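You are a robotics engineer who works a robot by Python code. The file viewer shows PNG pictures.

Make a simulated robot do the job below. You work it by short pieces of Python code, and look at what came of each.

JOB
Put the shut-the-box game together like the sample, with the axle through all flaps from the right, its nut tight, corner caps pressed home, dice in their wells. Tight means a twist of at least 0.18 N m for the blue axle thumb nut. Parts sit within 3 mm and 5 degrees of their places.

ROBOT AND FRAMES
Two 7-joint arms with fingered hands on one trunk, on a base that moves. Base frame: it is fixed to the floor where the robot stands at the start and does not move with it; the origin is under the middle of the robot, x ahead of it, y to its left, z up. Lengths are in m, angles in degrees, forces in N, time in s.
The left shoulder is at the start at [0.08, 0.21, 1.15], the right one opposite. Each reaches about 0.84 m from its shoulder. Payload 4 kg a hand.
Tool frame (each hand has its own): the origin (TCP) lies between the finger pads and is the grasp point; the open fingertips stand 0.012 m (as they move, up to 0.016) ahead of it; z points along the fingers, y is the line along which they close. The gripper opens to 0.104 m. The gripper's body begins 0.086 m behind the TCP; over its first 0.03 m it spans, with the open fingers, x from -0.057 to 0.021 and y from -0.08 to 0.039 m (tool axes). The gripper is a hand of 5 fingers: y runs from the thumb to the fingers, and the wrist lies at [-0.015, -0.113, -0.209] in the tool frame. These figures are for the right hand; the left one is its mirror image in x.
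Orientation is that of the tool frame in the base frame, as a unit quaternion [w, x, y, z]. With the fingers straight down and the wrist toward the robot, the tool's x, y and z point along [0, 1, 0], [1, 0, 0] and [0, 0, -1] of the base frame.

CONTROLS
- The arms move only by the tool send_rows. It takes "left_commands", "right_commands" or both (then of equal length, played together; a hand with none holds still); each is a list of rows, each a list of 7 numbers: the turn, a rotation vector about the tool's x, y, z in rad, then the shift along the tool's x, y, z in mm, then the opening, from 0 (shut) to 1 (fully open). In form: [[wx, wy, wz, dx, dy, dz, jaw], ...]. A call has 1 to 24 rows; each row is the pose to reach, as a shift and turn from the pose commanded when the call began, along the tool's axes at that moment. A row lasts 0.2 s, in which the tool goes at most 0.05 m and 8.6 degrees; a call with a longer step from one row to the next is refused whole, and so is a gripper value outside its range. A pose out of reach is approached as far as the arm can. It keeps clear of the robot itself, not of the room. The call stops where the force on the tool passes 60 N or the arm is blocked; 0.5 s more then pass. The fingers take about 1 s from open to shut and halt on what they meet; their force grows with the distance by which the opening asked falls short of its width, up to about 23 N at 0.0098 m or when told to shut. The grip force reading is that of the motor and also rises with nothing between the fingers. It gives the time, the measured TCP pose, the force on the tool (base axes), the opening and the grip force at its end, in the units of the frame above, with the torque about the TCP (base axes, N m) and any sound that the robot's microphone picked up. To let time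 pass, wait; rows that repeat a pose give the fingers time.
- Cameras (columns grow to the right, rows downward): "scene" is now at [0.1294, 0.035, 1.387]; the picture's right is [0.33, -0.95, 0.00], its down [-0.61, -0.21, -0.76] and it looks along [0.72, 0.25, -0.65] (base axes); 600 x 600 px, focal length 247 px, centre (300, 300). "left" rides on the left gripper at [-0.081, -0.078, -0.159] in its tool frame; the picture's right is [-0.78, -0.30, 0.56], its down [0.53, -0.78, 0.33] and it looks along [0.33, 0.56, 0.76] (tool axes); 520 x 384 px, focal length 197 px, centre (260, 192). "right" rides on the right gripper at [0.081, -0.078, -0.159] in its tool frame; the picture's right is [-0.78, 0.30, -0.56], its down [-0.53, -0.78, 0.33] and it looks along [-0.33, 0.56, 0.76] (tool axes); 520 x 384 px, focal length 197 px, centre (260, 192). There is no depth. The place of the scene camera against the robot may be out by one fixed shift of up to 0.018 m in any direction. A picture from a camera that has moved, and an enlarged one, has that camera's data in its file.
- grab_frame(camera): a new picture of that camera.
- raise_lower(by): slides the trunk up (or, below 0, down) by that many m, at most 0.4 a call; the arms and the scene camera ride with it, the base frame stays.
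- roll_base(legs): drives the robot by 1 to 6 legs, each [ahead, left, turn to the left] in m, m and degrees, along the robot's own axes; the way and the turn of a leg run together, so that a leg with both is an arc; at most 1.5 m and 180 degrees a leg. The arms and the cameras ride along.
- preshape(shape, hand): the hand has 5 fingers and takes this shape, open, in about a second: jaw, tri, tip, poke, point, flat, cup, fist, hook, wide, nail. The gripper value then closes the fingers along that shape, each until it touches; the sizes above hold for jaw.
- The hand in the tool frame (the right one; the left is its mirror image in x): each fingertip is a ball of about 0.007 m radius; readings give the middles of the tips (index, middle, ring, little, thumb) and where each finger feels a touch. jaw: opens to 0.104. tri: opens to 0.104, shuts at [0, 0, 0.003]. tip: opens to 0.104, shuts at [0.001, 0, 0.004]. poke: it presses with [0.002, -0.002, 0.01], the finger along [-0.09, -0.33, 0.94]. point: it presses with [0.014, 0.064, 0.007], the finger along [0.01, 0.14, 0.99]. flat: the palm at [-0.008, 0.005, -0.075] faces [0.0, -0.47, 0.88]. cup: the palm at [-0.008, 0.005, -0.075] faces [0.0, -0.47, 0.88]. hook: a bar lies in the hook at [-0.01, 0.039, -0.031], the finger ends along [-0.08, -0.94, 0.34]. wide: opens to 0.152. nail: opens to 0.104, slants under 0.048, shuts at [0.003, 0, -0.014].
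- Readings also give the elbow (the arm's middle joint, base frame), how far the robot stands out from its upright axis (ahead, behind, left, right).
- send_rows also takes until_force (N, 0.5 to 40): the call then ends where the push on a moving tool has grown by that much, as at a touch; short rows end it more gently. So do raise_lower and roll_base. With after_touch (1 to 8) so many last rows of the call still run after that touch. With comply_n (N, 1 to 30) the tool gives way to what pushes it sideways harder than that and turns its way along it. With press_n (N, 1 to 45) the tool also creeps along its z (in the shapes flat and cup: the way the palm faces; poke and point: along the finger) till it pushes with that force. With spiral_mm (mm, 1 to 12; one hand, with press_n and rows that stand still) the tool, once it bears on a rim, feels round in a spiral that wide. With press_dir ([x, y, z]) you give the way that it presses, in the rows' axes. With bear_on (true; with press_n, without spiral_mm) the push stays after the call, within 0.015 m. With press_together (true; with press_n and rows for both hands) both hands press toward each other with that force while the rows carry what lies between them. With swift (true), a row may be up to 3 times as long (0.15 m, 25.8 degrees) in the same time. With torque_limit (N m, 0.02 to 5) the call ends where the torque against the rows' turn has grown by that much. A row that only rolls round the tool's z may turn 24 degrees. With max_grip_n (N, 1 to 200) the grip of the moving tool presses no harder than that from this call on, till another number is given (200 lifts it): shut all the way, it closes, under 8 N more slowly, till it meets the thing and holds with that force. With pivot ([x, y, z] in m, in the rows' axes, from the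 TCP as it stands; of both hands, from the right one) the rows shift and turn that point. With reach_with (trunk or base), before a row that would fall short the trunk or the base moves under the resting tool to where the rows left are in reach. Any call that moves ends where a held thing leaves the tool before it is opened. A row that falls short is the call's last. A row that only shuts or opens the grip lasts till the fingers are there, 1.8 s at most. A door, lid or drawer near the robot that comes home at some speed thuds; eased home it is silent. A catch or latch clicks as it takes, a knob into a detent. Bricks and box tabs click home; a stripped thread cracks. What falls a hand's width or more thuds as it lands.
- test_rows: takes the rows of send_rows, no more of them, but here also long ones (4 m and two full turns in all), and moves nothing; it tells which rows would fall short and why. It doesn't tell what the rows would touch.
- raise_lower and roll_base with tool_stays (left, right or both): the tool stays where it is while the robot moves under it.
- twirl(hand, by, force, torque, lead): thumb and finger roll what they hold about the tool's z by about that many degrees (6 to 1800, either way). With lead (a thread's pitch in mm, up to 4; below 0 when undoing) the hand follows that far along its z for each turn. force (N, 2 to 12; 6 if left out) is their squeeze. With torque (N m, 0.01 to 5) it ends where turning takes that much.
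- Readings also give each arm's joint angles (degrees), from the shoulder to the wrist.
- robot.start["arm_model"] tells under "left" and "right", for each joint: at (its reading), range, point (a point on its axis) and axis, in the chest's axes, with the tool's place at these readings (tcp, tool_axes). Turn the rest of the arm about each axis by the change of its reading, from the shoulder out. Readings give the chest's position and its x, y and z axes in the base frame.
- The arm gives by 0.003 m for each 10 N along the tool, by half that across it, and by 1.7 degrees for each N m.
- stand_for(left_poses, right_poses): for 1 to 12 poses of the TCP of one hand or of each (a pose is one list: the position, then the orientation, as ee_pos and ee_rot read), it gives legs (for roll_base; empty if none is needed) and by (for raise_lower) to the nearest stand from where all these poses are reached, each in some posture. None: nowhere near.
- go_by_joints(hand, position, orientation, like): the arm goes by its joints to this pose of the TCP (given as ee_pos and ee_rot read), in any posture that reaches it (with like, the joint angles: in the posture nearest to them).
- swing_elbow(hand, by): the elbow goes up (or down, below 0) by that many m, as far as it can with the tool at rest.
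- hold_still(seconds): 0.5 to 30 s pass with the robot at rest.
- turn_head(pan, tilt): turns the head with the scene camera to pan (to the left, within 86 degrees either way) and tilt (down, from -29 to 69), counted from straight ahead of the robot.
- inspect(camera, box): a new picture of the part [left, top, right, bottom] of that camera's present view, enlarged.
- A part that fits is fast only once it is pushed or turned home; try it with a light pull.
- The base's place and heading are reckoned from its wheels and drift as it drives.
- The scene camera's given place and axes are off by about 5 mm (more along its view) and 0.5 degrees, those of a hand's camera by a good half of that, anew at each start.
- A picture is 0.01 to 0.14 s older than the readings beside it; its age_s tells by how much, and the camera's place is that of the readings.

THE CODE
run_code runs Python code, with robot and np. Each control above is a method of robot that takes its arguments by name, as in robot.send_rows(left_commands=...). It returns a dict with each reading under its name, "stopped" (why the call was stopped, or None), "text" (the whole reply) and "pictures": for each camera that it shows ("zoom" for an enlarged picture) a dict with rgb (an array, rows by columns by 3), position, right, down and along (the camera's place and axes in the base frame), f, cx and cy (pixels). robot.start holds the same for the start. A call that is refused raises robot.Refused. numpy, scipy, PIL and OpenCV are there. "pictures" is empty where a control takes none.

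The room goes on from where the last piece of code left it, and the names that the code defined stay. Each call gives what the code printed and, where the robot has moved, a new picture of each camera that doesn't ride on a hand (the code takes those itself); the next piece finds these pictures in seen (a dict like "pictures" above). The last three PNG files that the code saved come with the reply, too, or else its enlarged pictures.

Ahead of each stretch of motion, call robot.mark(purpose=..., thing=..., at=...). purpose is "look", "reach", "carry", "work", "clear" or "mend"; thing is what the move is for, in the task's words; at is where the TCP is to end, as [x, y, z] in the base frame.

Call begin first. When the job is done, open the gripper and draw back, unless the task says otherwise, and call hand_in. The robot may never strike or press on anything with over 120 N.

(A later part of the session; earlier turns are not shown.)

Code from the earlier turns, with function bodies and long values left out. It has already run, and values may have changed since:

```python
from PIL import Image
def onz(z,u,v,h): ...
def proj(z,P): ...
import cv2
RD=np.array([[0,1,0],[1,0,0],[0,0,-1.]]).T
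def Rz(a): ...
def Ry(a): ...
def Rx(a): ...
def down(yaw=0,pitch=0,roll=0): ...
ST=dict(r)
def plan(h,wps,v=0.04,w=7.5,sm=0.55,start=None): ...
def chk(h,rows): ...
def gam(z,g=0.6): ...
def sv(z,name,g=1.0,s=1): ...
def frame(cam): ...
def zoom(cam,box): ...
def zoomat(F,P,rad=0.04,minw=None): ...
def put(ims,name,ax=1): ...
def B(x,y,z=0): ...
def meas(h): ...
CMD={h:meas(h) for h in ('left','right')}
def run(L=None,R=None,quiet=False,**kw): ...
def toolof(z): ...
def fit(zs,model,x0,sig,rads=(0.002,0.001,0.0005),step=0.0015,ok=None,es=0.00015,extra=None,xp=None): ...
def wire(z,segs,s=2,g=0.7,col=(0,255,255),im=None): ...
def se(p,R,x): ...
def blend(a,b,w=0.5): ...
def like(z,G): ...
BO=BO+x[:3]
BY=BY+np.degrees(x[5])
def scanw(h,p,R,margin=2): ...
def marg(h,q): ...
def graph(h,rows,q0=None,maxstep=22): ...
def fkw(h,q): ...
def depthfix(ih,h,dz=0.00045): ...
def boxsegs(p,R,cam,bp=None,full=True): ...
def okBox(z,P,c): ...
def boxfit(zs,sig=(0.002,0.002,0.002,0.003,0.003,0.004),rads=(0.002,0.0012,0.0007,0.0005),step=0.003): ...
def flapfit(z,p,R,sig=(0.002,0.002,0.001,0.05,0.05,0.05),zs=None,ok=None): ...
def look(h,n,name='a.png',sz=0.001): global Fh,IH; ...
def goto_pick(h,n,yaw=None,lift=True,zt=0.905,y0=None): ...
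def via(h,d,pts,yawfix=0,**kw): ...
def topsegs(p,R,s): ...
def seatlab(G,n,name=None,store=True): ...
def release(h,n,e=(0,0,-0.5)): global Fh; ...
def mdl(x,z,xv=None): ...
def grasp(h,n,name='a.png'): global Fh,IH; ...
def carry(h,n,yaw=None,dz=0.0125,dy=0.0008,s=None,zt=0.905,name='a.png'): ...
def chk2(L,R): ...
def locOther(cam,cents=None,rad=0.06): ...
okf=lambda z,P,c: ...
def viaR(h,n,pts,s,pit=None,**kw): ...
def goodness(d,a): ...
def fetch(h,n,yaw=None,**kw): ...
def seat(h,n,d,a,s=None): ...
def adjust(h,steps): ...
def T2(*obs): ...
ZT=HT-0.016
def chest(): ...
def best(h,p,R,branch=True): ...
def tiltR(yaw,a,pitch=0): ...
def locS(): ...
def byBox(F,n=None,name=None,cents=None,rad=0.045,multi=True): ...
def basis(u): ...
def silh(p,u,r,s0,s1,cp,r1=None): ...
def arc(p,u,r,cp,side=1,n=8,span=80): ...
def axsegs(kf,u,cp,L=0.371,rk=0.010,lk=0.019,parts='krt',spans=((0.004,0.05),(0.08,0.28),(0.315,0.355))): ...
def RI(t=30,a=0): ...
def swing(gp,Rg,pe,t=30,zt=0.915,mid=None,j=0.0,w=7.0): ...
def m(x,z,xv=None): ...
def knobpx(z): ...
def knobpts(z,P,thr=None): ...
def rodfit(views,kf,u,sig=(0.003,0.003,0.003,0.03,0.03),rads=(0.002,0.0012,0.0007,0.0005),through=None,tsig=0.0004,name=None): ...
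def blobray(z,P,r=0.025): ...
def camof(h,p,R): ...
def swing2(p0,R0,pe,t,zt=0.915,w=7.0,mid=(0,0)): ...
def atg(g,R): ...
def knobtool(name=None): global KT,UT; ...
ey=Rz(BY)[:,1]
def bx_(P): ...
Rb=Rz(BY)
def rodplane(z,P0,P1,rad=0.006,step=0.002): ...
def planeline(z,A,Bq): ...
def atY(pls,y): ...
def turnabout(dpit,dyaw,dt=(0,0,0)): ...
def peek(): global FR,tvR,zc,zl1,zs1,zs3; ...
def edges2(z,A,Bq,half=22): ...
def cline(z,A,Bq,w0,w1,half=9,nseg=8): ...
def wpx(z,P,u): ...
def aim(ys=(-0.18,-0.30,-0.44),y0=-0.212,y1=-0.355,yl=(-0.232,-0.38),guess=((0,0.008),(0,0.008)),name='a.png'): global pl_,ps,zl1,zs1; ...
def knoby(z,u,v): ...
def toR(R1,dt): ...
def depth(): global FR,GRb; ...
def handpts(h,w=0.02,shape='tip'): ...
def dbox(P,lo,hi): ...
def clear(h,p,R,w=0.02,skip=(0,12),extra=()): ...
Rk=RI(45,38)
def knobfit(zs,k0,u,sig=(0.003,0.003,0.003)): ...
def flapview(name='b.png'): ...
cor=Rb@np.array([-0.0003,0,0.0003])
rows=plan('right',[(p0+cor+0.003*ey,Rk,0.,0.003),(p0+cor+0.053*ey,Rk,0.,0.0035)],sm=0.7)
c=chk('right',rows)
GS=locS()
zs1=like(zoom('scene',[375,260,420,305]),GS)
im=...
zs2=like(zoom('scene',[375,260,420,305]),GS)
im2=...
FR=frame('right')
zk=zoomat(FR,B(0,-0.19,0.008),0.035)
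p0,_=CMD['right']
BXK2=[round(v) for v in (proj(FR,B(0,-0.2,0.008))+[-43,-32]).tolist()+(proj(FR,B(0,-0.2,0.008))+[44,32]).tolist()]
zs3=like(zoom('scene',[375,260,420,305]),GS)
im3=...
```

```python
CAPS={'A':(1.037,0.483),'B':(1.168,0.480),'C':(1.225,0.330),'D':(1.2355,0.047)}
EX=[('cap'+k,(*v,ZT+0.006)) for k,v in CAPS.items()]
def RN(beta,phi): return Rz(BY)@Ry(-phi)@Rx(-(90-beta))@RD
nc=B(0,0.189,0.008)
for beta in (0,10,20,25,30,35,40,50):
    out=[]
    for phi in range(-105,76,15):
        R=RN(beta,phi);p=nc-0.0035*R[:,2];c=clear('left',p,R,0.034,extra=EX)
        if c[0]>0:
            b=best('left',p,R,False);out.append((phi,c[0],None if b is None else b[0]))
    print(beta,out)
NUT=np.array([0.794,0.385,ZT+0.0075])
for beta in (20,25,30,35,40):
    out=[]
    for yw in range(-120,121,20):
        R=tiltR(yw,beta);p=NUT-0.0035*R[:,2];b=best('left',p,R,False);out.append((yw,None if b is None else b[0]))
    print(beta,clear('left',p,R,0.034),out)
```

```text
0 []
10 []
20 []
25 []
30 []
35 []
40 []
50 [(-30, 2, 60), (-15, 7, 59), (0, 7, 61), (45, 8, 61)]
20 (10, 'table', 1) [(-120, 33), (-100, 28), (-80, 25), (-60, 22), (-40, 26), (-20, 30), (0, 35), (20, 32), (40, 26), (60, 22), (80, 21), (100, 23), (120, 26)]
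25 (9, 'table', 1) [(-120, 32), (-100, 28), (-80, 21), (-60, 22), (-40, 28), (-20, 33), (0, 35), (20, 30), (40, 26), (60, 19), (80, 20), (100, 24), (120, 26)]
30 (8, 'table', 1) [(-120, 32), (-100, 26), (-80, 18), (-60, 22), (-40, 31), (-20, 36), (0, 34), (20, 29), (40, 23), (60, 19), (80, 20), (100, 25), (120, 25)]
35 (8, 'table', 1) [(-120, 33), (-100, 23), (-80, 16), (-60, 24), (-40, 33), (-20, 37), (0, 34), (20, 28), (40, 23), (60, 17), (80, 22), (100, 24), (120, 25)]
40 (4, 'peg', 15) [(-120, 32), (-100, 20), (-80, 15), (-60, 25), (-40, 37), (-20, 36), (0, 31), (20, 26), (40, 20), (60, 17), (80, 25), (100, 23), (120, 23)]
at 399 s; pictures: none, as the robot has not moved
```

```python
for beta in (0,15,30,40):
    print('beta',beta)
    for phi in range(-120,76,15):
        R=RN(beta,phi);p=nc-0.0035*R[:,2];b=best('left',p,R,False)
        print('  ',phi,clear('left',p,R,0.026,extra=EX),'no caps',clear('left',p,R,0.026),None if b is None else b[0])
```

```text
beta 0
   -120 (-79, 'sample', 18) no caps (-79, 'sample', 18) None
   -105 (-57, 'sample', 18) no caps (-57, 'sample', 18) 27
   -90 (-54, 'sample', 19) no caps (-54, 'sample', 19) 39
   -75 (-55, 'sample', 19) no caps (-55, 'sample', 19) 47
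   -60 (-49, 'sample', 17) no caps (-49, 'sample', 17) 51
   -45 (-50, 'sample', 17) no caps (-50, 'sample', 17) 52
   -30 (-51, 'sample', 17) no caps (-51, 'sample', 17) 49
   -15 (-51, 'sample', 17) no caps (-51, 'sample', 17) 43
   0 (-51, 'sample', 17) no caps (-51, 'sample', 17) 32
   15 (-54, 'table', 18) no caps (-54, 'table', 18) 13
   30 (-56, 'sample', 18) no caps (-56, 'sample', 18) None
   45 (-77, 'sample', 18) no caps (-77, 'sample', 18) None
   60 (-101, 'sample', 18) no caps (-101, 'sample', 18) None
   75 (-99, 'sample', 18) no caps (-99, 'sample', 18) None
beta 15
   -120 (-110, 'sample', 18) no caps (-110, 'sample', 18) None
   -105 (-99, 'sample', 18) no caps (-99, 'sample', 18) None
   -90 (-71, 'sample', 18) no caps (-71, 'sample', 18) 11
   -75 (-49, 'sample', 18) no caps (-49, 'sample', 18) 31
   -60 (-45, 'sample', 17) no caps (-45, 'sample', 17) 43
   -45 (-47, 'sample', 17) no caps (-47, 'sample', 17) 51
   -30 (-47, 'sample', 17) no caps (-47, 'sample', 17) 54
   -15 (-48, 'sample', 17) no caps (-48, 'sample', 17) 54
   0 (-49, 'sample', 17) no caps (-49, 'sample', 17) 50
   15 (-49, 'sample', 17) no caps (-49, 'sample', 17) 43
   30 (-49, 'sample', 17) no caps (-49, 'sample', 17) 31
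   45 (-61, 'table', 18) no caps (-61, 'table', 18) 9
   60 (-54, 'sample', 18) no caps (-54, 'sample', 18) None
   75 (-78, 'sample', 18) no caps (-78, 'sample', 18) None
beta 30
   -120 (-90, 'sample', 18) no caps (-90, 'sample', 18) None
   -105 (-91, 'sample', 18) no caps (-91, 'sample', 18) None
   -90 (-92, 'sample', 18) no caps (-92, 'sample', 18) None
   -75 (-66, 'sample', 18) no caps (-66, 'sample', 18) 5
   -60 (-36, 'sample', 18) no caps (-36, 'sample', 18) 34
   -45 (-32, 'sample', 17) no caps (-32, 'sample', 17) 48
   -30 (-29, 'sample', 17) no caps (-29, 'sample', 17) 58
   -15 (-25, 'sample', 17) no caps (-25, 'sample', 17) 59
   0 (-28, 'sample', 17) no caps (-28, 'sample', 17) 60
   15 (-37, 'sample', 17) no caps (-37, 'sample', 17) 61
   30 (-30, 'sample', 17) no caps (-30, 'sample', 17) 55
   45 (-28, 'sample', 17) no caps (-28, 'sample', 17) 43
   60 (-61, 'table', 18) no caps (-61, 'table', 18) 25
   75 (-49, 'table', 17) no caps (-49, 'table', 17) None
beta 40
   -120 (-69, 'sample', 18) no caps (-69, 'sample', 18) None
   -105 (-70, 'sample', 18) no caps (-70, 'sample', 18) None
   -90 (-72, 'sample', 18) no caps (-72, 'sample', 18) None
   -75 (-73, 'sample', 18) no caps (-73, 'sample', 18) None
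   -60 (-38, 'sample', 18) no caps (-38, 'sample', 18) 26
   -45 (-16, 'sample', 17) no caps (-16, 'sample', 17) 46
   -30 (-18, 'sample', 17) no caps (-18, 'sample', 17) 60
   -15 (-8, 'sample', 17) no caps (-8, 'sample', 17) 58
   0 (-6, 'sample', 17) no caps (-6, 'sample', 17) 60
   15 (-21, 'sample', 17) no caps (-21, 'sample', 17) 63
   30 (-17, 'sample', 17) no caps (-17, 'sample', 17) 66
   45 (-9, 'sample', 17) no caps (-9, 'sample', 17) 56
   60 (-46, 'table', 18) no caps (-46, 'table', 18) 42
   75 (-54, 'table', 17) no caps (-54, 'table', 17) 17
at 399 s; pictures: none, as the robot has not moved
```

```python
za=zoom('right',BXK2)
p0,R0=CMD['right'];kc=p0+R0@[0,0.0006,0.0037]
def about(p,R,c,ang,lift=0):
    D=Rb@Ry(-ang)@Rb.T;return c+D@(p-c)+[0,0,lift],D@R
rows=[(*about(p0,R0,kc,-a_,0.0007),0.) for a_ in (2,4,6,8,10,10,10)];print(chk('right',rows))
robot.mark(purpose='work',thing='axle knob',at=[float(v) for v in p0])
r=run(R=rows,torque_limit=0.12)
zb=zoom('right',BXK2);put([cv2.resize(gam(z,0.45),None,fx=1.6,fy=1.6,interpolation=cv2.INTER_CUBIC) for z in (za,zb)],'a.png')
```

```text
every row is in reach
right p [1.0576 0.0071 0.843 ] err [-0.5  0.3  1.6] [-0.24  0.09 -0.39] F [1.3, 0.1, 1.6] T [0.01, -0.01, -0.01] w 0.0145 g 11.8 q [  25   37   -1   59   27 -113  142]
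   None ['clock: 400.3', 'left_mean force: [-2.21, 2.57, 10.07]', 'left_still pressing with: 9', 'left_touch: [-, -, -, -, [-0.0011, -0.0033, 0.0081]]', 'right_mean force: [0.65, 0.38, 1.58]', 'right_touch: [[0.001, 0.0095, 0.0038], -, -, -, [0.0011, -0.0095, 0.0044]]', "right joints allow a turn about the tool's z of: [40.0, -290.0]"]
at 400 s; pictures: scene, a.png
```

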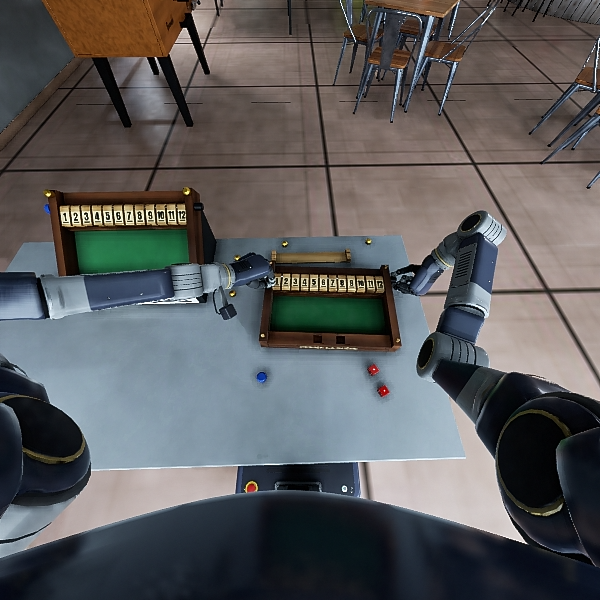

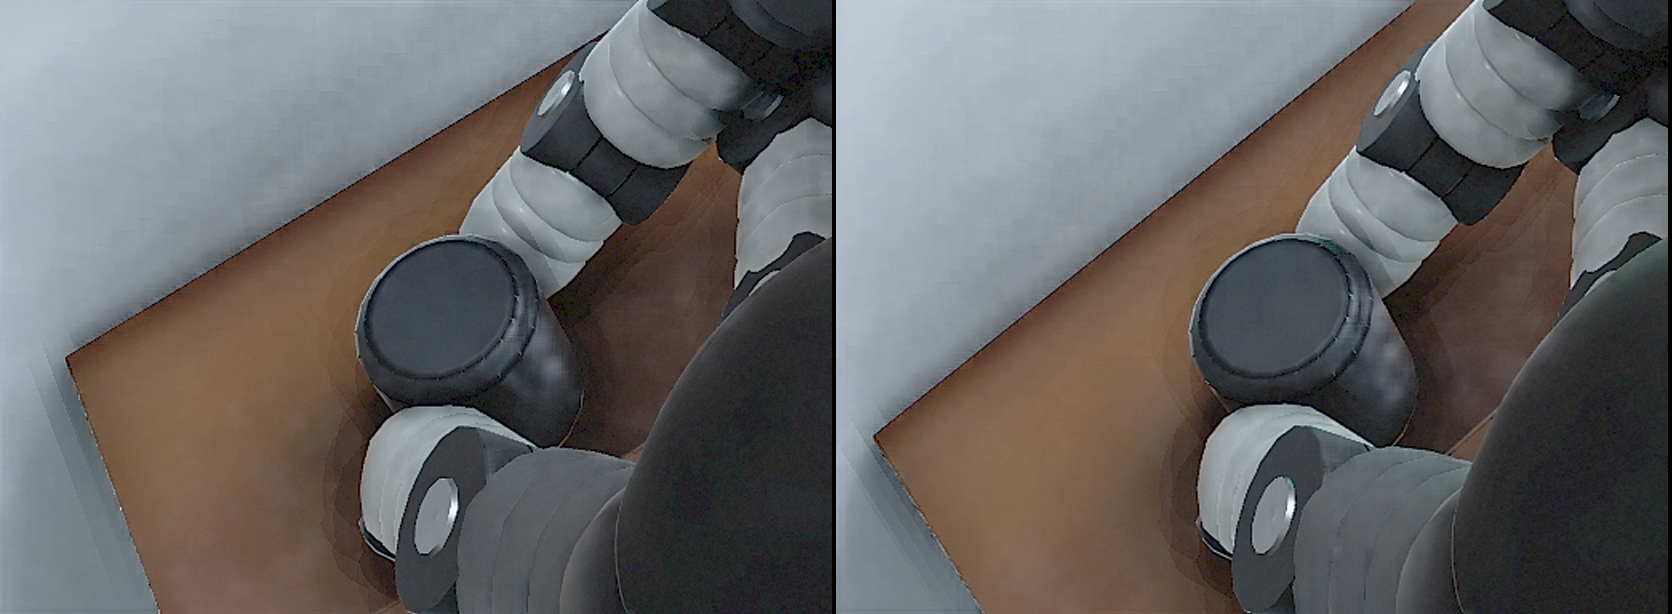

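```python
SA=np.radians(34.5);SR=np.array([[np.cos(SA),0,-np.sin(SA)],[0,1,0],[np.sin(SA),0,np.cos(SA)]]);SO=np.array([1.025,0.567,0.90])-0.017*SR[:,2]
def dsample(P):
    Q=(P-SO)@SR
    return np.min([dbox(Q,(-0.012,-0.012,-0.055),(0.242,0.36,0.0)),dbox(Q,(-0.009,-0.009,0),(0.009,0.009,0.017)),dbox(Q,(0.221,-0.009,0),(0.239,0.009,0.017)),dbox(Q,(0.186,-0.035,-0.025),(0.208,0,-0.003)),dbox(P,(1.04,0.555,0.8),(1.25,0.9,0.85))],0)
def clear(h,p,R,w=0.02,skip=(0,12),extra=()):
    H=handpts(h,w);P=p+H[:,:3]@R.T;Pb=(P-BO)@Rz(BY);r=H[:,3].copy();r[list(skip)]=-1
    D={'table':dbox(P,(0.605,-0.075,0.77),(1.25,1.2,ZT))-r,'box':dbox(Pb,(-0.2066,-0.18,-0.03),(0.0427,0.18,0.022))-r,'sample':dsample(P)-r}
    D['peg']=np.min([dbox(Pb,(x-0.004,y-0.004,0),(x+0.004,y+0.004,0.029)) for x in (0.033,-0.197) for y in (-0.17,0.17)],0)-r
    for k,c in extra: D[k]=np.linalg.norm(P-np.array(c),axis=1)-r-0.013
    return {k:round(v.min()*1000) for k,v in D.items() if v.min()<0.03}
for beta in (15,25,30,35,40):
    for phi in (-60,-30,-10,10,25):
        R=RN(beta,phi);p=B(0,0.197,0.008)-0.0035*R[:,2];print(beta,phi,clear('left',p,R,0.026,extra=EX),best('left',p,R,False))
for a_ in (65,70,75):
    for t in (-15,0,15,30):
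        R=tiltR(BY,a_,t);p=B(0,-0.192,0.008)-0.0035*R[:,2];print('R',a_,t,clear('right',p,R,0.026),best('right',p,R,True),best('right',p-0.05*ey,R,True))
```

```text
15 -60 {'table': -2, 'box': 20, 'sample': -34, 'capA': 17, 'capB': 19} (43, array([ 38,  43, -62,  45,  93, -72,  44]))
15 -30 {'table': -3, 'box': 20, 'sample': -38, 'peg': 26, 'capA': 17} (54, array([ 46,  30, -56,  56,  91, -61,  16]))
15 -10 {'table': -2, 'box': 20, 'sample': -32, 'peg': 26, 'capA': 16} (53, array([ 41,  22, -40,  55,  93, -61, -12]))
15 10 {'table': 1, 'box': 20, 'sample': -11, 'peg': 26, 'capA': 9} (45, array([ 36,  20, -31,  47, 107, -64, -42]))
15 25 {'table': -21, 'box': 20, 'sample': -10, 'peg': 26, 'capA': 1} (35, array([ 31,  23, -28,  37, 120, -71, -65]))
25 -60 {'table': 2, 'box': 19, 'sample': -36, 'peg': 29, 'capA': 23, 'capB': 16} (36, array([ 30,  47, -56,  38,  87, -78,  40]))
25 -30 {'table': 9, 'box': 19, 'sample': -14, 'peg': 25, 'capA': 27} (56, array([ 48,  38, -70,  58,  92, -57,  20]))
25 -10 {'table': 9, 'box': 19, 'sample': -31, 'peg': 25, 'capA': 26} (57, array([ 50,  25, -55,  62,  87, -56,  -4]))
25 10 {'table': 11, 'box': 19, 'sample': -19, 'peg': 25, 'capA': 23} (57, array([ 48,  18, -46,  59,  99, -55, -36]))
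25 25 {'table': 11, 'box': 19, 'sample': -3, 'peg': 25, 'capA': 12} (50, array([ 41,  16, -36,  52, 111, -61, -60]))
30 -60 {'table': 3, 'box': 18, 'sample': -32, 'peg': 29, 'capA': 28, 'capB': 17} (33, array([ 26,  49, -53,  35,  83, -81,  38]))
30 -30 {'table': 14, 'box': 18, 'sample': -8, 'peg': 24} (57, array([ 47,  41, -73,  59,  90, -57,  23]))
30 -10 {'table': 15, 'box': 18, 'sample': -20, 'peg': 24, 'capA': 30} (58, array([ 49,  25, -54,  66,  80, -56,   0]))
30 10 {'table': 17, 'box': 18, 'sample': -21, 'peg': 24, 'capA': 28} (60, array([ 43,  15, -37,  65,  88, -55, -32]))
30 25 {'table': 19, 'box': 19, 'sample': -2, 'peg': 24, 'capA': 18} (57, array([ 46,  14, -40,  59, 106, -56, -58]))
35 -60 {'table': 4, 'box': 17, 'sample': -26, 'peg': 28, 'capB': 20} (29, array([ 21,  51, -45,  31,  75, -85,  35]))
35 -30 {'table': 18, 'box': 17, 'sample': -1, 'peg': 23} (58, array([ 47,  47, -81,  60,  93, -54,  25]))
35 -10 {'table': 20, 'box': 17, 'sample': -7, 'peg': 23} (58, array([ 47,  24, -53,  69,  72, -57,   3]))
35 10 {'table': 22, 'box': 17, 'sample': -13, 'peg': 23} (62, array([ 43,  13, -37,  69,  80, -53, -28]))
35 25 {'table': 22, 'box': 18, 'sample': -1, 'peg': 23, 'capA': 25} (61, array([ 39,  10, -30,  65,  96, -54, -55]))
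40 -60 {'table': 5, 'box': 17, 'sample': -17, 'peg': 27, 'capB': 24} (25, array([ 15,  52, -31,  27,  62, -89,  31]))
40 -30 {'table': 21, 'box': 17, 'sample': 7, 'peg': 23} (59, array([ 46,  50, -83,  61,  91, -55,  28]))
40 -10 {'table': 26, 'box': 17, 'sample': 7, 'peg': 23} (58, array([ 49,  27, -58,  71,  68, -55,   8]))
40 10 {'table': 28, 'box': 17, 'sample': -1, 'peg': 23} (63, array([ 43,  12, -37,  74,  72, -52, -24]))
40 25 {'table': 22, 'box': 18, 'sample': 5, 'peg': 23} (65, array([ 41,   8, -32,  70,  89, -50, -52]))
R 65 -15 {'table': 9, 'box': 14, 'peg': 20} (44, array([ 63,  39, -59,  47,  99, -70, -11])) (33, array([ 59,  43, -47,  35,  95, -77, -18]))
R 65 0 {'table': 10, 'box': 14, 'peg': 20} (44, array([ 63,  33, -51,  47, 102, -70, -29])) (33, array([ 62,  40, -51,  35, 108, -75, -35]))
R 65 15 {'table': 12, 'box': 14, 'peg': 20} (40, array([ 64,  32, -53,  42, 116, -71, -50])) (27, array([ 61,  40, -52,  29, 121, -77, -55]))
R 65 30 {'table': 15, 'box': 15, 'peg': 20} (29, array([ 60,  33, -52,  31, 129, -78, -72])) (11, array([ 54,  42, -50,  13, 134, -87, -77]))
R 70 -15 {'table': 4, 'box': 14, 'peg': 20} (41, array([ 65,  44, -75,  43, 120, -66, -16])) (28, array([ 57,  44, -48,  30, 101, -78, -20]))
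R 70 0 {'table': 4, 'box': 14, 'peg': 20} (38, array([ 61,  34, -50,  40, 108, -73, -32])) (25, array([ 59,  42, -50,  27, 114, -78, -38]))
R 70 15 {'table': 7, 'box': 14, 'peg': 20} (31, array([ 59,  34, -51,  33, 121, -76, -53])) (14, array([ 55,  43, -50,  16, 126, -84, -59]))
R 70 30 {'table': 11, 'box': 15, 'peg': 20} (17, array([ 52,  37, -47,  19, 133, -85, -74])) None
R 75 -15 {'table': -1, 'box': 15, 'peg': 21} (36, array([ 58,  37, -47,  38, 101, -75, -15])) (22, array([ 56,  45, -48,  24, 107, -80, -22]))
R 75 0 {'table': -1, 'box': 15, 'peg': 21} (31, array([ 58,  36, -49,  33, 114, -76, -35])) (14, array([ 54,  45, -49,  16, 119, -83, -42]))
R 75 15 {'table': 2, 'box': 15, 'peg': 21} (21, array([ 53,  37, -47,  23, 126, -82, -56])) None
R 75 30 {'table': 6, 'box': 16, 'peg': 21} None None
at 400 s; pictures: none, as the robot has not moved
```

```python
GS=locS();zn=like(zoomat(GS,NUT,0.02,minw=36),GS);zsn=like(zoom('scene',[28,190,68,230]),GS);put([gam(zn,0.7),gam(zsn,0.6)],'a.png')
pL,RL=CMD['left'];BETA=45
for yw in (-50,-35,-20,0,20,40,60):
    R=tiltR(yw,BETA);p=NUT+[0,0,0.001]-0.0035*R[:,2]
    rows=plan('left',[(pL+[0,0.005,0.035],RL,0.1,0.025),(p+[0.02,0.01,0.085],blend((p,RL),(p,R),0.85)[1],0.4),(p+[0,0,0.03],R,0.42),(p,R,0.42,0.02)])
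    g=graph('left',rows,np.array(ST['left_joint angles']))
    print(yw,len(rows),clear('left',p,R,0.044),chk('left',rows)[:150],None if g is None else (round(g[0]),g[1][-1].round(0).astype(int).tolist()))
```

```text
by box scene [-0.  -1.2  0. ] [0.09 0.02 0.03] 1612 1161 0.077
-50 12 {'table': 7} left hand would fall short: row 7, 8, 9, 10, 11, 12 (row 7: joint 3 at its end (1 is at the shoulder); short by 0.019 m and 4.0 degrees; another postu None
-35 12 {'table': 7} every row is in reach None
-20 13 {'table': 7} left hand would fall short: row 10, 11 (row 10: joint 3, 6 at its end (1 is at the shoulder); short by 0.004 m and 1.0 degrees; another posture of the None
0 15 {'table': 7, 'box': 21} left hand would fall short: row 11, 12, 13, 14, 15 (row 11: joint 3, 6 at its end (1 is at the shoulder); short by 0.005 m and 1.0 degrees; another po None
20 17 {'table': 7, 'box': 12, 'peg': 21} left hand would fall short: row 12, 13, 14, 15, 16, 17 (row 12: joint 3, 6 at its end (1 is at the shoulder); short by 0.008 m and 3.0 degrees; anothe None
40 19 {'table': 7, 'box': 0, 'peg': 13} every row is in reach None
60 22 {'table': 7, 'box': -8, 'peg': 2} every row is in reach None
at 400 s; pictures: scene, a.png
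```

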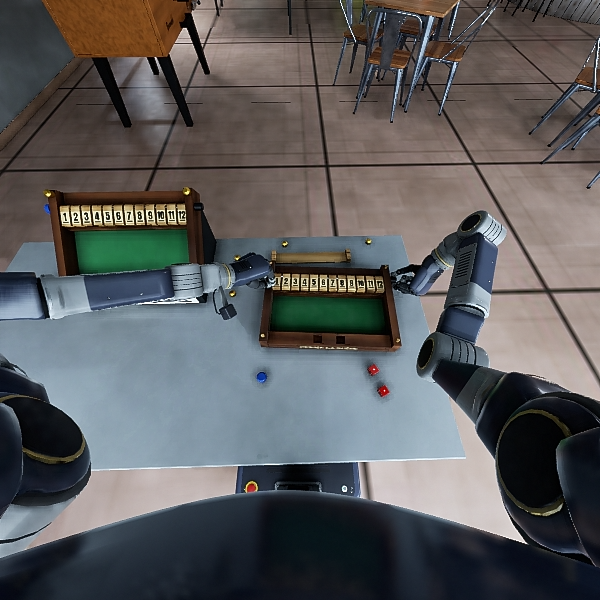

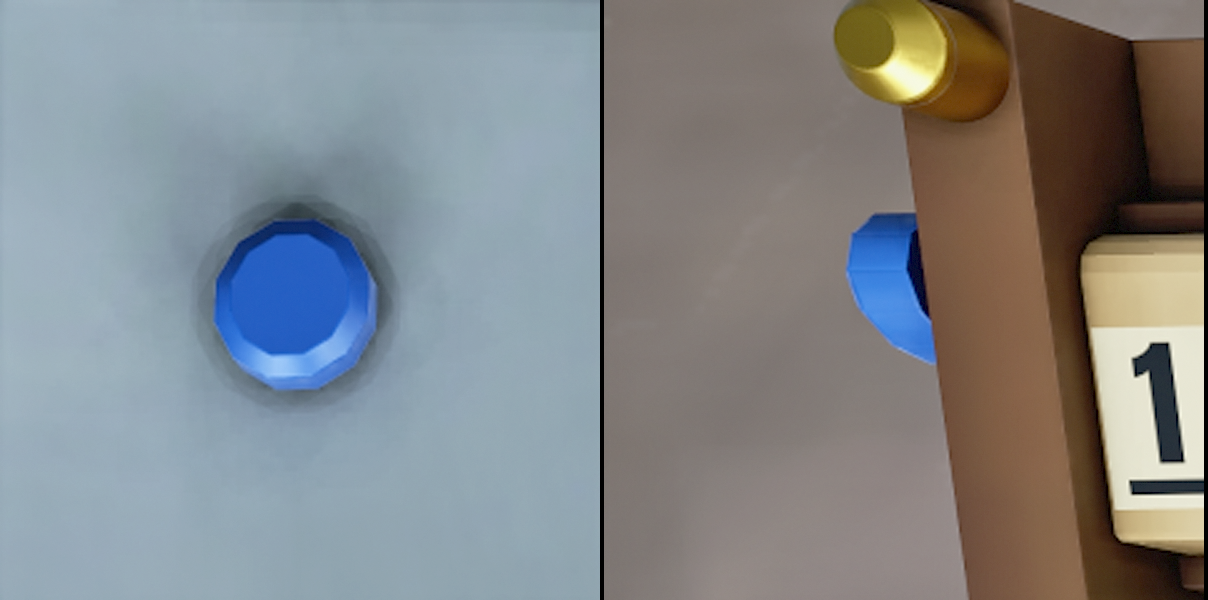

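```python
def fam(h,p,R,mn=10):
    S=np.array(scanw(h,p,R,0));out=[]
    if len(S)==0: return
    m=marg(h,S);used=np.zeros(len(S),bool)
    for i in np.argsort(-m):
        if used[i] or m[i]<mn: continue
        used|=np.abs(S-S[i]).max(1)<70;print('    ',round(m[i]),S[i].round(0).astype(int))
for be,yw in ((45,-35),(42,-35),(42,-20),(42,0),(42,30)):
    R=tiltR(yw,be);p=NUT+[0,0,0.001]-0.0035*R[:,2];print(be,yw,'wrist',(p+R@[0.015,-0.113,-0.209]).round(3),'cam',(p+R@[-0.085,-0.086,-0.17]).round(3),clear('left',p,R,0.044));fam('left',p,R)
R=RN(43,-15);p=B(0,0.2,0.008);print('place');fam('left',p,R,30)
print(ST['left_joint angles'])
```

```text
45 -35 wrist [0.621 0.335 0.97 ] cam [0.619 0.285 0.872] {'table': 7}
     38 [-42 -28 -30 105 -70 -77  33]
     28 [ -58  -24  -22  105  115   85 -144]
     11 [  13  -55  -39  105   77   34 -150]
42 -35 wrist [0.626 0.342 0.977] cam [0.621 0.287 0.881] {'table': 8}
     38 [-45 -28 -27 108 -67 -76  33]
     29 [ -61  -25  -18  108  118   83 -143]
     11 [  12  -55  -38  108   84   33 -154]
42 -20 wrist [0.643 0.301 0.977] cam [0.652 0.246 0.881] {'table': 8}
     36 [ -9 -30 -48 102 -76 -77  34]
     28 [ -21  -24  -44  102  110   84 -144]
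     10 [ -91  -14    4  102  -50 -105   48]
42 0 wrist [0.681 0.254 0.977] cam [0.708 0.206 0.881] {'table': 8, 'box': 21}
     31 [  23  -35  -65   94   94   81 -140]
     31 [ 23 -35 -65  94 -86 -81  40]
     11 [ -29   69 -135   94 -117  104  -51]
     11 [ -29   69 -135   94   63 -104  129]
42 30 wrist [0.762 0.215 0.977] cam [0.809 0.187 0.881] {'table': 8, 'box': 7, 'peg': 21}
     23 [ 56 -41 -78  83 -93 -92  52]
     23 [  56  -41  -78   83   87   92 -128]
     15 [ -25   72 -132   83   84 -100  135]
     15 [ -25   72 -132   83  -96  100  -45]
place
     57 [ 50  33 -66  71  69 -55  17]
     41 [  5  21   7  71  42 -74   2]
     33 [-30  65 113  71 -26 -82 -46]
[50.3, 74.3, -125.8, 92.4, 20.9, 0.7, 48.5]
at 400 s; pictures: none, as the robot has not moved
```

```python
BETA=41;RK2=tiltR(BY,68,0);kc0=B(0,-0.1915,0.008)
def rightturn():
    p0,R0=CMD['right'];pe=kc0-0.05*RK2[:,2]
    wps=[(p0-0.035*R0[:,2]-0.01*ey,R0,0.4,0.02)]
    for f in (0.25,0.5,0.75):
        R=Rz(BY)@Ry(-35*(1-f))@Rx(38+12*f)@down(-180*(1-f));wps.append((B(-0.01,-0.255,0.045),R,0.4))
    wps.append((pe,RK2,0.4))
    return plan('right',wps,w=8.2,start=(p0,R0,0.4))
rowsR=rightturn();print(len(rowsR),chk('right',rowsR));g=graph('right',rowsR,np.array(ST['right_joint angles']));print(None if g is None else (round(g[0]),g[1][::5].round(0).astype(int).tolist()))
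print([min(clear('right',p,R,0.04).values(),default=30) for p,R,_ in rowsR])
pL,RL=CMD['left']
for yw in (30,35,40):
    R=tiltR(yw,BETA);p=NUT+[0,0,0.001]-0.0035*R[:,2]
    rows=plan('left',[(pL+[0,0.005,0.035],RL,0.1,0.025),(p+[0.03,0.01,0.09],blend((p,RL),(p,R),0.85)[1],0.4),(p+[0,0,0.028],R,0.42,0.025)])
    r2=plan('left',[(p,R,0.4,0.012)],start=rows[-1])
    print(yw,len(rows),len(r2),clear('left',p,R,0.044),chk('left',rows+r2)[:150],[min(clear('left',p_,R_,0.04).values(),default=30) for p_,R_,_ in rows])
```

```text
24 every row is in reach
(5, [[35, 39, -19, 59, 40, -110, 147], [47, 40, -34, 68, 39, -108, 126], [49, 32, -32, 80, 27, -98, 88], [67, 28, -45, 83, 42, -79, 49], [67, 30, -41, 61, 78, -72, -5]])
[21, 30, 30, 30, 30, 30, 30, 30, 30, 30, 30, 30, 30, 30, 30, 30, 30, 30, 30, 30, 30, 30, 30, 30]
30 17 4 {'table': 8, 'box': 8, 'peg': 21} every row is in reach [22, 30, 30, 30, 30, 30, 30, 30, 30, 30, 30, 30, 30, 30, 23, 17, 17]
35 18 4 {'table': 8, 'box': 6, 'peg': 18} left hand would fall short: row 13, 14, 15, 16, 17, 18, 19, 20, 21, 22 (row 13: joint 6 at its end (1 is at the shoulder); short by 0.013 m and 6.0 de [21, 30, 30, 30, 30, 30, 30, 30, 30, 30, 30, 30, 30, 30, 30, 23, 17, 18]
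40 18 4 {'table': 8, 'box': 4, 'peg': 13} every row is in reach [22, 30, 30, 30, 30, 30, 30, 30, 30, 30, 30, 30, 30, 30, 30, 24, 18, 19]
at 400 s; pictures: scene
```

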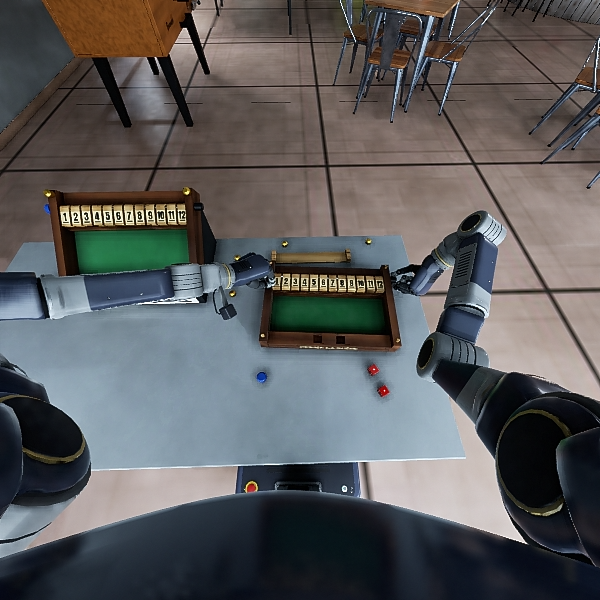

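```python
robot.mark(purpose='clear',thing='axle knob',at=[float(v) for v in rowsR[-1][0]])
p0,R0=CMD['right'];r=run(R=[(p0,R0,0.4)],quiet=True)
pL,RL=CMD['left']
rowsL=plan('left',[(pL+[0,0.003,0.03],RL,0.0,0.015),(pL+[-0.04,0.02,0.075],down(-45,12),0.4,0.02)])
rowsR=rightturn();c=chk2(rowsL,rowsR);print(len(rowsL),len(rowsR),c[0])
if 'every' in c[0]:
    robot.mark(purpose='reach',thing='axle knob',at=[float(v) for v in kc0])
    r=run(L=rowsL,R=rowsR)
    Rn=tiltR(30,BETA);pn=NUT+[0,0,0.001]-0.0035*Rn[:,2]
    S=np.array(scanw('left',pn+[0,0,0.03],Rn,0));lk=np.array([-25,72,-132,83,84,-100,135.]);q=S[np.abs(S-lk).max(1).argmin()];print(q.round(0),marg('left',q))
    q0=np.array(ST['left_joint angles'])
    for f in np.linspace(0,1,9):
        p,R=fkw('left',q0+(q-q0)*f);print(p.round(3),clear('left',p,R,0.04,skip=(),extra=EX))
```

```text
7 24 every row is in reach
left p [0.9952 0.3868 0.9352] err [ 1.7 -0.3 -5. ] [ 0.26 -0.16 -0.15] F [-0.7, -0.2, 0.4] T [-0.01, 0.02, -0.04] w 0.0382 g 0.1 q [  54   87 -121  114   28  -22   56]
right p [ 1.0594 -0.0361  0.8569] err [ 1.   1.9 -0.1] [-0.21  0.07 -0.47] F [-0.5, 0.0, -0.2] T [-0.01, -0.01, 0.01] w 0.0412 g 0.1 q [ 53  34 -20  39  85 -83 -30]
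   None ['clock: 408.4', "left joints allow a turn about the tool's z of: [20.0, -140.0]", "right joints allow a turn about the tool's z of: [120.0, -20.0]"]
[ -22.   75. -129.   89.   84. -104.  137.] 11.298434973382385
[0.994 0.387 0.938] {}
[0.98  0.369 0.904] {}
[0.959 0.355 0.874] {'box': 7}
[0.932 0.347 0.848] {'table': 30, 'box': -22, 'peg': 15}
[0.902 0.345 0.829] {'table': 8, 'box': -29, 'peg': 22}
[0.871 0.35  0.818] {'table': -3, 'box': -32, 'peg': 0}
[0.842 0.36  0.816] {'table': -3, 'box': -31, 'peg': 1}
[0.817 0.372 0.824] {'table': 9, 'box': -7, 'peg': -1}
[0.796 0.383 0.841] {'box': 17, 'peg': 22}
at 408 s; pictures: scene
```

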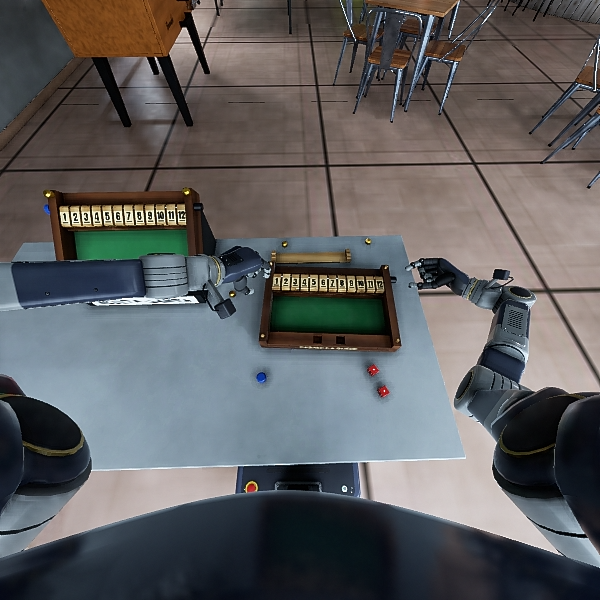

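```python
pL,RL=CMD['left'];cands=[]
for yw in (22,28,34,40):
  for hz,fr in ((0.075,0.75),(0.06,0.85)):
    R=tiltR(yw,BETA);p=NUT+[0,0,0.001]-0.0035*R[:,2]
    rows=plan('left',[(p+[0.05,0.02,hz],blend((p,RL),(p,R),fr)[1],0.42),(p+[0,0,0.026],R,0.42,0.025)],w=6.5)
    r2=plan('left',[(p,R,0.4,0.012)],start=rows[-1]);g=graph('left',rows+r2,np.array(ST['left_joint angles']))
    print(yw,hz,len(rows),min(min(clear('left',p_,R_,0.04,skip=()).values(),default=30) for p_,R_,_ in rows),chk('left',rows+r2)[:110],None if g is None else (round(g[0]),g[1][-1].round(0).astype(int).tolist()))
```

```text
22 0.075 14 12 every row is in reach (13, [-26, 71, -132, 87, 77, -101, 134])
22 0.06 15 7 every row is in reach (13, [-26, 71, -132, 87, 77, -101, 134])
28 0.075 15 11 every row is in reach (14, [-25, 72, -132, 84, 82, -100, 135])
28 0.06 16 7 every row is in reach (14, [-25, 72, -132, 84, 82, -100, 135])
34 0.075 16 12 every row is in reach (14, [-24, 73, -133, 82, 87, -99, 136])
34 0.06 16 9 every row is in reach (14, [-24, 73, -133, 82, 87, -99, 136])
40 0.075 17 13 every row is in reach (14, [-21, 72, -130, 80, 87, -100, 137])
40 0.06 17 12 every row is in reach (14, [-21, 72, -130, 80, 87, -100, 137])
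at 408 s; pictures: scene
```

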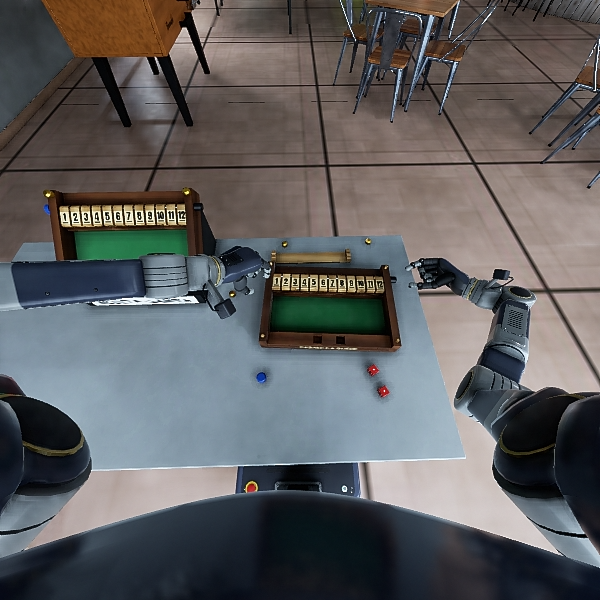

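```python
GS=locS();zn=like(zoomat(GS,NUT,0.02,minw=36),GS)
def poly(c,R,r,h,n=12,ph=15): a=np.radians(ph+np.arange(n+1)*360/n);return c+np.c_[r*np.cos(a),r*np.sin(a),np.full(n+1,h)]@R.T
ND=dict(r=0.0125,rt=0.0093,h=0.015,h1=0.012,h0=0.002)
def nutsegs(c,R,cp,d=None,view=None):
    """c: centre of the underside, R[:,2]: up"""
    d=d or ND;v=R.T@((cp if view is None else view)-c);S=[]
    def ring(r,h,sel): P=poly(c,R,r,h);return [(P[i],P[i+1]) for i in range(12) if sel(np.array([np.cos(np.radians(30*i+30)),np.sin(np.radians(30*i+30))])@v[:2]/np.linalg.norm(v))]
    vz=v[2]/np.linalg.norm(v)
    if vz>0: S+=ring(d['rt'],d['h'],lambda k:k+vz>0.15 or k+vz<-0.15)+ring(d['r'],d['h1'],lambda k:k+vz>0.1)+ring(d['r'],d['h0'],lambda k:k>0.08)
    else: S+=ring(d['r'],d['h0'],lambda k:True)+ring(d['r'],d['h1'],lambda k:k>0.08)
    return S
c0=np.r_[NUT[:2],ZT]
def m(x,z,xv=None): return nutsegs(c0+[x[0],x[1],0],Rz(np.degrees(x[2])),z['position'],dict(ND,r=x[3],rt=x[4]),view=z['position'])
t0=onz(zn,290,294,ZT+0.015);c0=np.r_[t0[:2],ZT]
x,inf=fit([zn],m,[0,0,-0.02,0.0125,0.0093],[0.001,0.001,0.05,0.0005,0.0005],rads=(0.0007,0.0004,0.0003),step=0.001);print(c0+[x[0],x[1],0],np.degrees(x[2]),x[3:],inf)
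Image.fromarray(wire(zn,m(x,zn),s=1.5)).save('a.png');NC=c0+[x[0],x[1],0];NY=np.degrees(x[2]);ND.update(r=x[3],rt=x[4])
yw=NY+30;Rn=tiltR(yw,BETA);pn=NC+[0,0,0.0088]-0.0035*Rn[:,2]
rows=plan('left',[(pn+[0.05,0.02,0.078],blend((pn,RL),(pn,Rn),0.75)[1],0.42),(pn+[0,0,0.026],Rn,0.42,0.025)],w=6.5);c=chk('left',rows);print(yw,c)
if 'every' in c and inf['inl']>0.7*inf['n']:
    robot.mark(purpose='reach',thing='blue thumb nut',at=[float(v) for v in pn])
    r=run(L=rows+rows[-1:]);FL=frame('left');sv(FL,'b.png',0.8,1.5);zl=zoomat(FL,NC+[0,0,0.012],0.03);Image.fromarray(wire(zl,nutsegs(NC,Rz(NY),zl['position']),s=1.8,g=0.7)).save('c.png')
```

```text
by box scene [-0.  -1.2  0.1] [0.09 0.02 0.03] 1652 1198 0.073
[0.7948 0.3864 0.8005] -0.479053601897364 [0.0124 0.0096] {'n': 31, 'inl': 30, 'med': 0.046, 'sd': array([0.0001, 0.0001, 0.0313, 0.0001, 0.0001])}
29.520946398102637 every row is in reach
left p [0.7967 0.3839 0.8348] err [ 0.8 -0.5 -3.1] [ 0.37  0.02 -0.06] F [-0.2, -0.1, -0.6] T [0.03, 0.02, -0.01] w 0.041 g 0.0 q [ -16   66 -122   88   72 -113  134]
   None ['clock: 411.8', "left joints allow a turn about the tool's z of: [270.0, -60.0]"]
at 412 s; pictures: scene, a.png, b.png, c.png
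```

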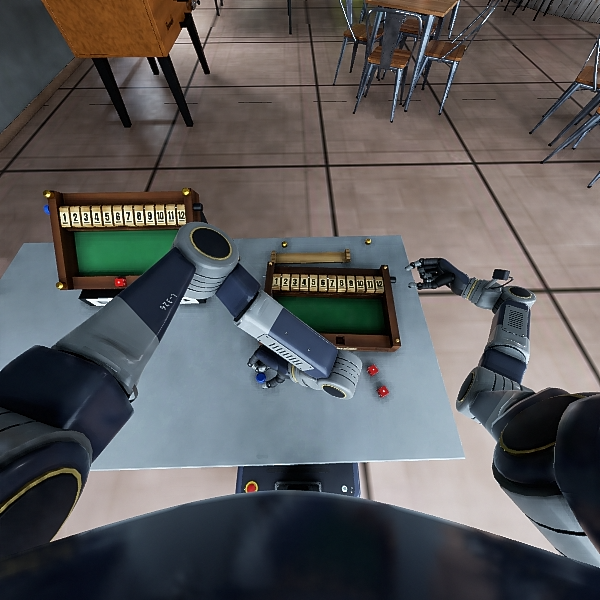

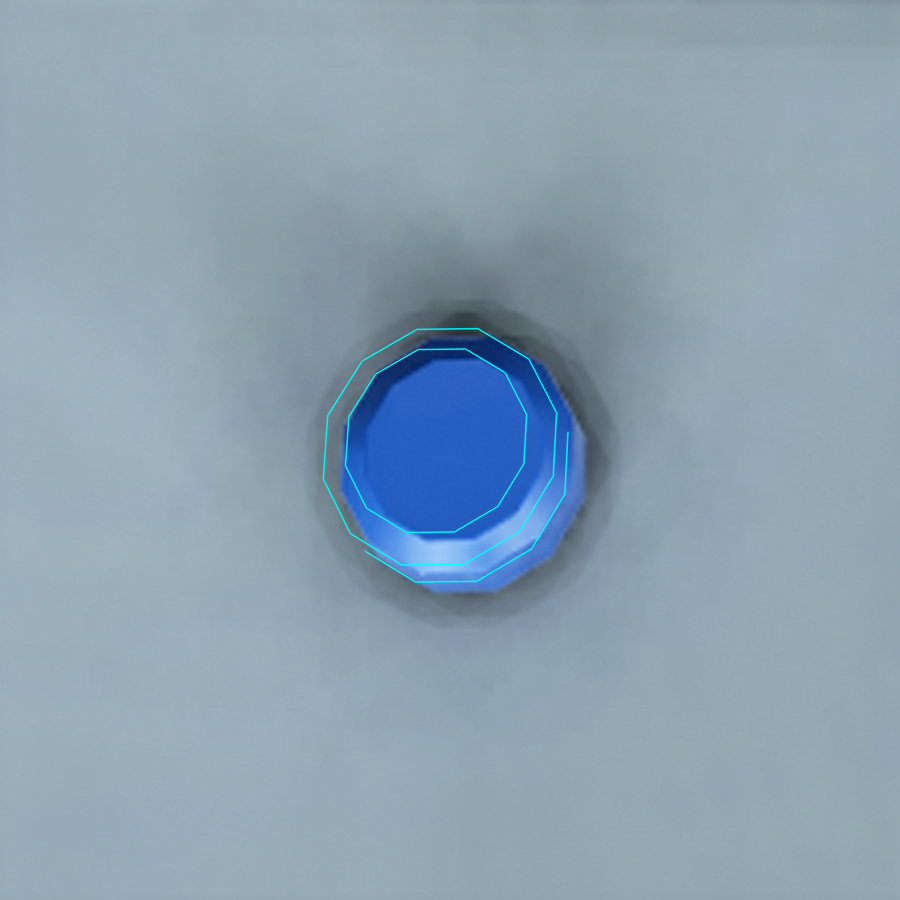

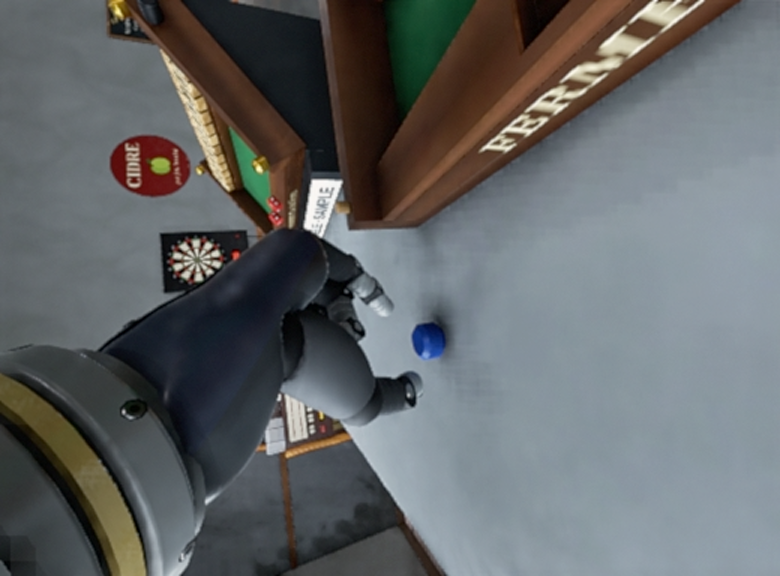

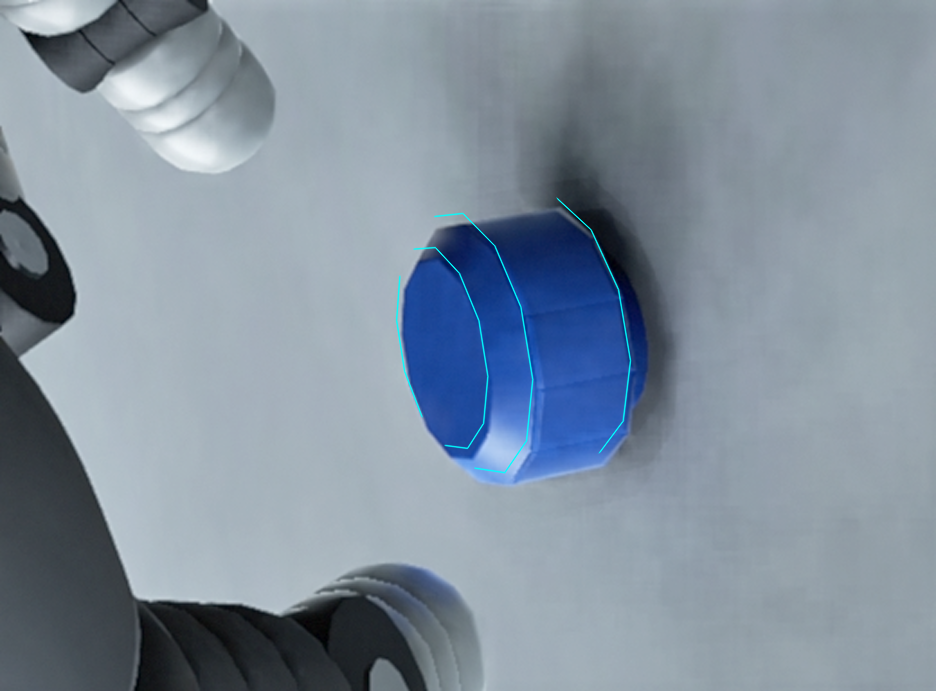

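```python
ND.update(h0=0.004,h1=0.0135,h=0.0165,r=0.0124,rt=0.0094)
t0=onz(zn,304,299,ZT+ND['h']);c0=np.r_[t0[:2],ZT]
def m(x,z,xv=None): return nutsegs(c0+[x[0],x[1],0],Rz(np.degrees(x[2])),z['position'],dict(ND,r=x[3],rt=x[4]),view=z['position'])
x,inf=fit([zn],m,[0,0,-0.02,0.0124,0.0094],[0.001,0.001,0.05,0.0005,0.0005],rads=(0.0005,0.0003,0.0003),step=0.001);print(c0+[x[0],x[1],0],np.degrees(x[2]),x[3:],inf)
ima=wire(zn,m(x,zn),s=1);NC=c0+[x[0],x[1],0];NY=np.degrees(x[2]);ND.update(r=x[3],rt=x[4])
def nutfit(z,c,R,sig=(0.002,0.002,0.002,0.003,0.003,0.05),dims=False,starts=((0,0,0),)):
    best_=None;view=z['position']
    def m(x,z,xv=None):
        d=dict(ND) if not dims else dict(ND,h1=x[6],h=x[7]);cc,RR=se(c,R,x[:6]);vv=cc+RR@(R.T@(view-c));return nutsegs(cc,RR,z['position'],d,view=vv)
    for s0 in starts:
        x0=np.r_[s0,0,0,0];xp=np.zeros(6);sg=list(sig)
        if dims: x0=np.r_[x0,ND['h1'],ND['h']];xp=np.r_[xp,ND['h1'],ND['h']];sg+=[0.001,0.001]
        x,inf=fit([z],m,x0,sg,rads=(0.0012,0.0007,0.0004,0.0003),step=0.001,xp=xp,es=0.0001)
        if best_ is None or inf['inl']>best_[1]['inl']: best_=(x,inf)
    x,inf=best_;print('nut',(x[:3]*1000).round(1),np.degrees(x[3:6]).round(1),x[6:],inf['n'],inf['inl'],inf['med'],(inf['sd'][:3]*1000).round(2));return se(c,R,x[:6]),x,wire(z,m(x,z),s=1.5)
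ST6=[(0,0,0)]+[tuple(v) for v in np.r_[np.eye(3),-np.eye(3)]*0.0013]
(cn,Rnn),x,imb=nutfit(zl,NC,Rz(NY),dims=True,starts=ST6);put([ima,imb],'a.png')
tvL=toolof(FL);print('tool raw',tvL[0],'meas',meas('left')[0],'cmd',CMD['left'][0],'tool by nut',tvL[0]+NC-cn)
zs=like(zoomat(GS,NC+[0,0,0.02],0.04,minw=50),GS);sv(zs,'b.png',0.6,1.3)
```

```text
[0.7935 0.3842 0.8005] -0.1006748196776128 [0.0124 0.0095] {'n': 86, 'inl': 82, 'med': 0.033, 'sd': array([0.    , 0.0001, 0.0201, 0.    , 0.0001])}
nut [ 0.3  0.1 -1.4] [-0.  -0.   0.7] [0.0144 0.017 ] 93 91 0.025 [0.09 0.68 0.38]
tool raw [0.7969 0.3827 0.8334] meas [0.7967 0.3839 0.8348] cmd [0.7959 0.3844 0.8379] tool by nut [0.7966 0.3826 0.8348]
at 412 s; pictures: a.png, b.png
```

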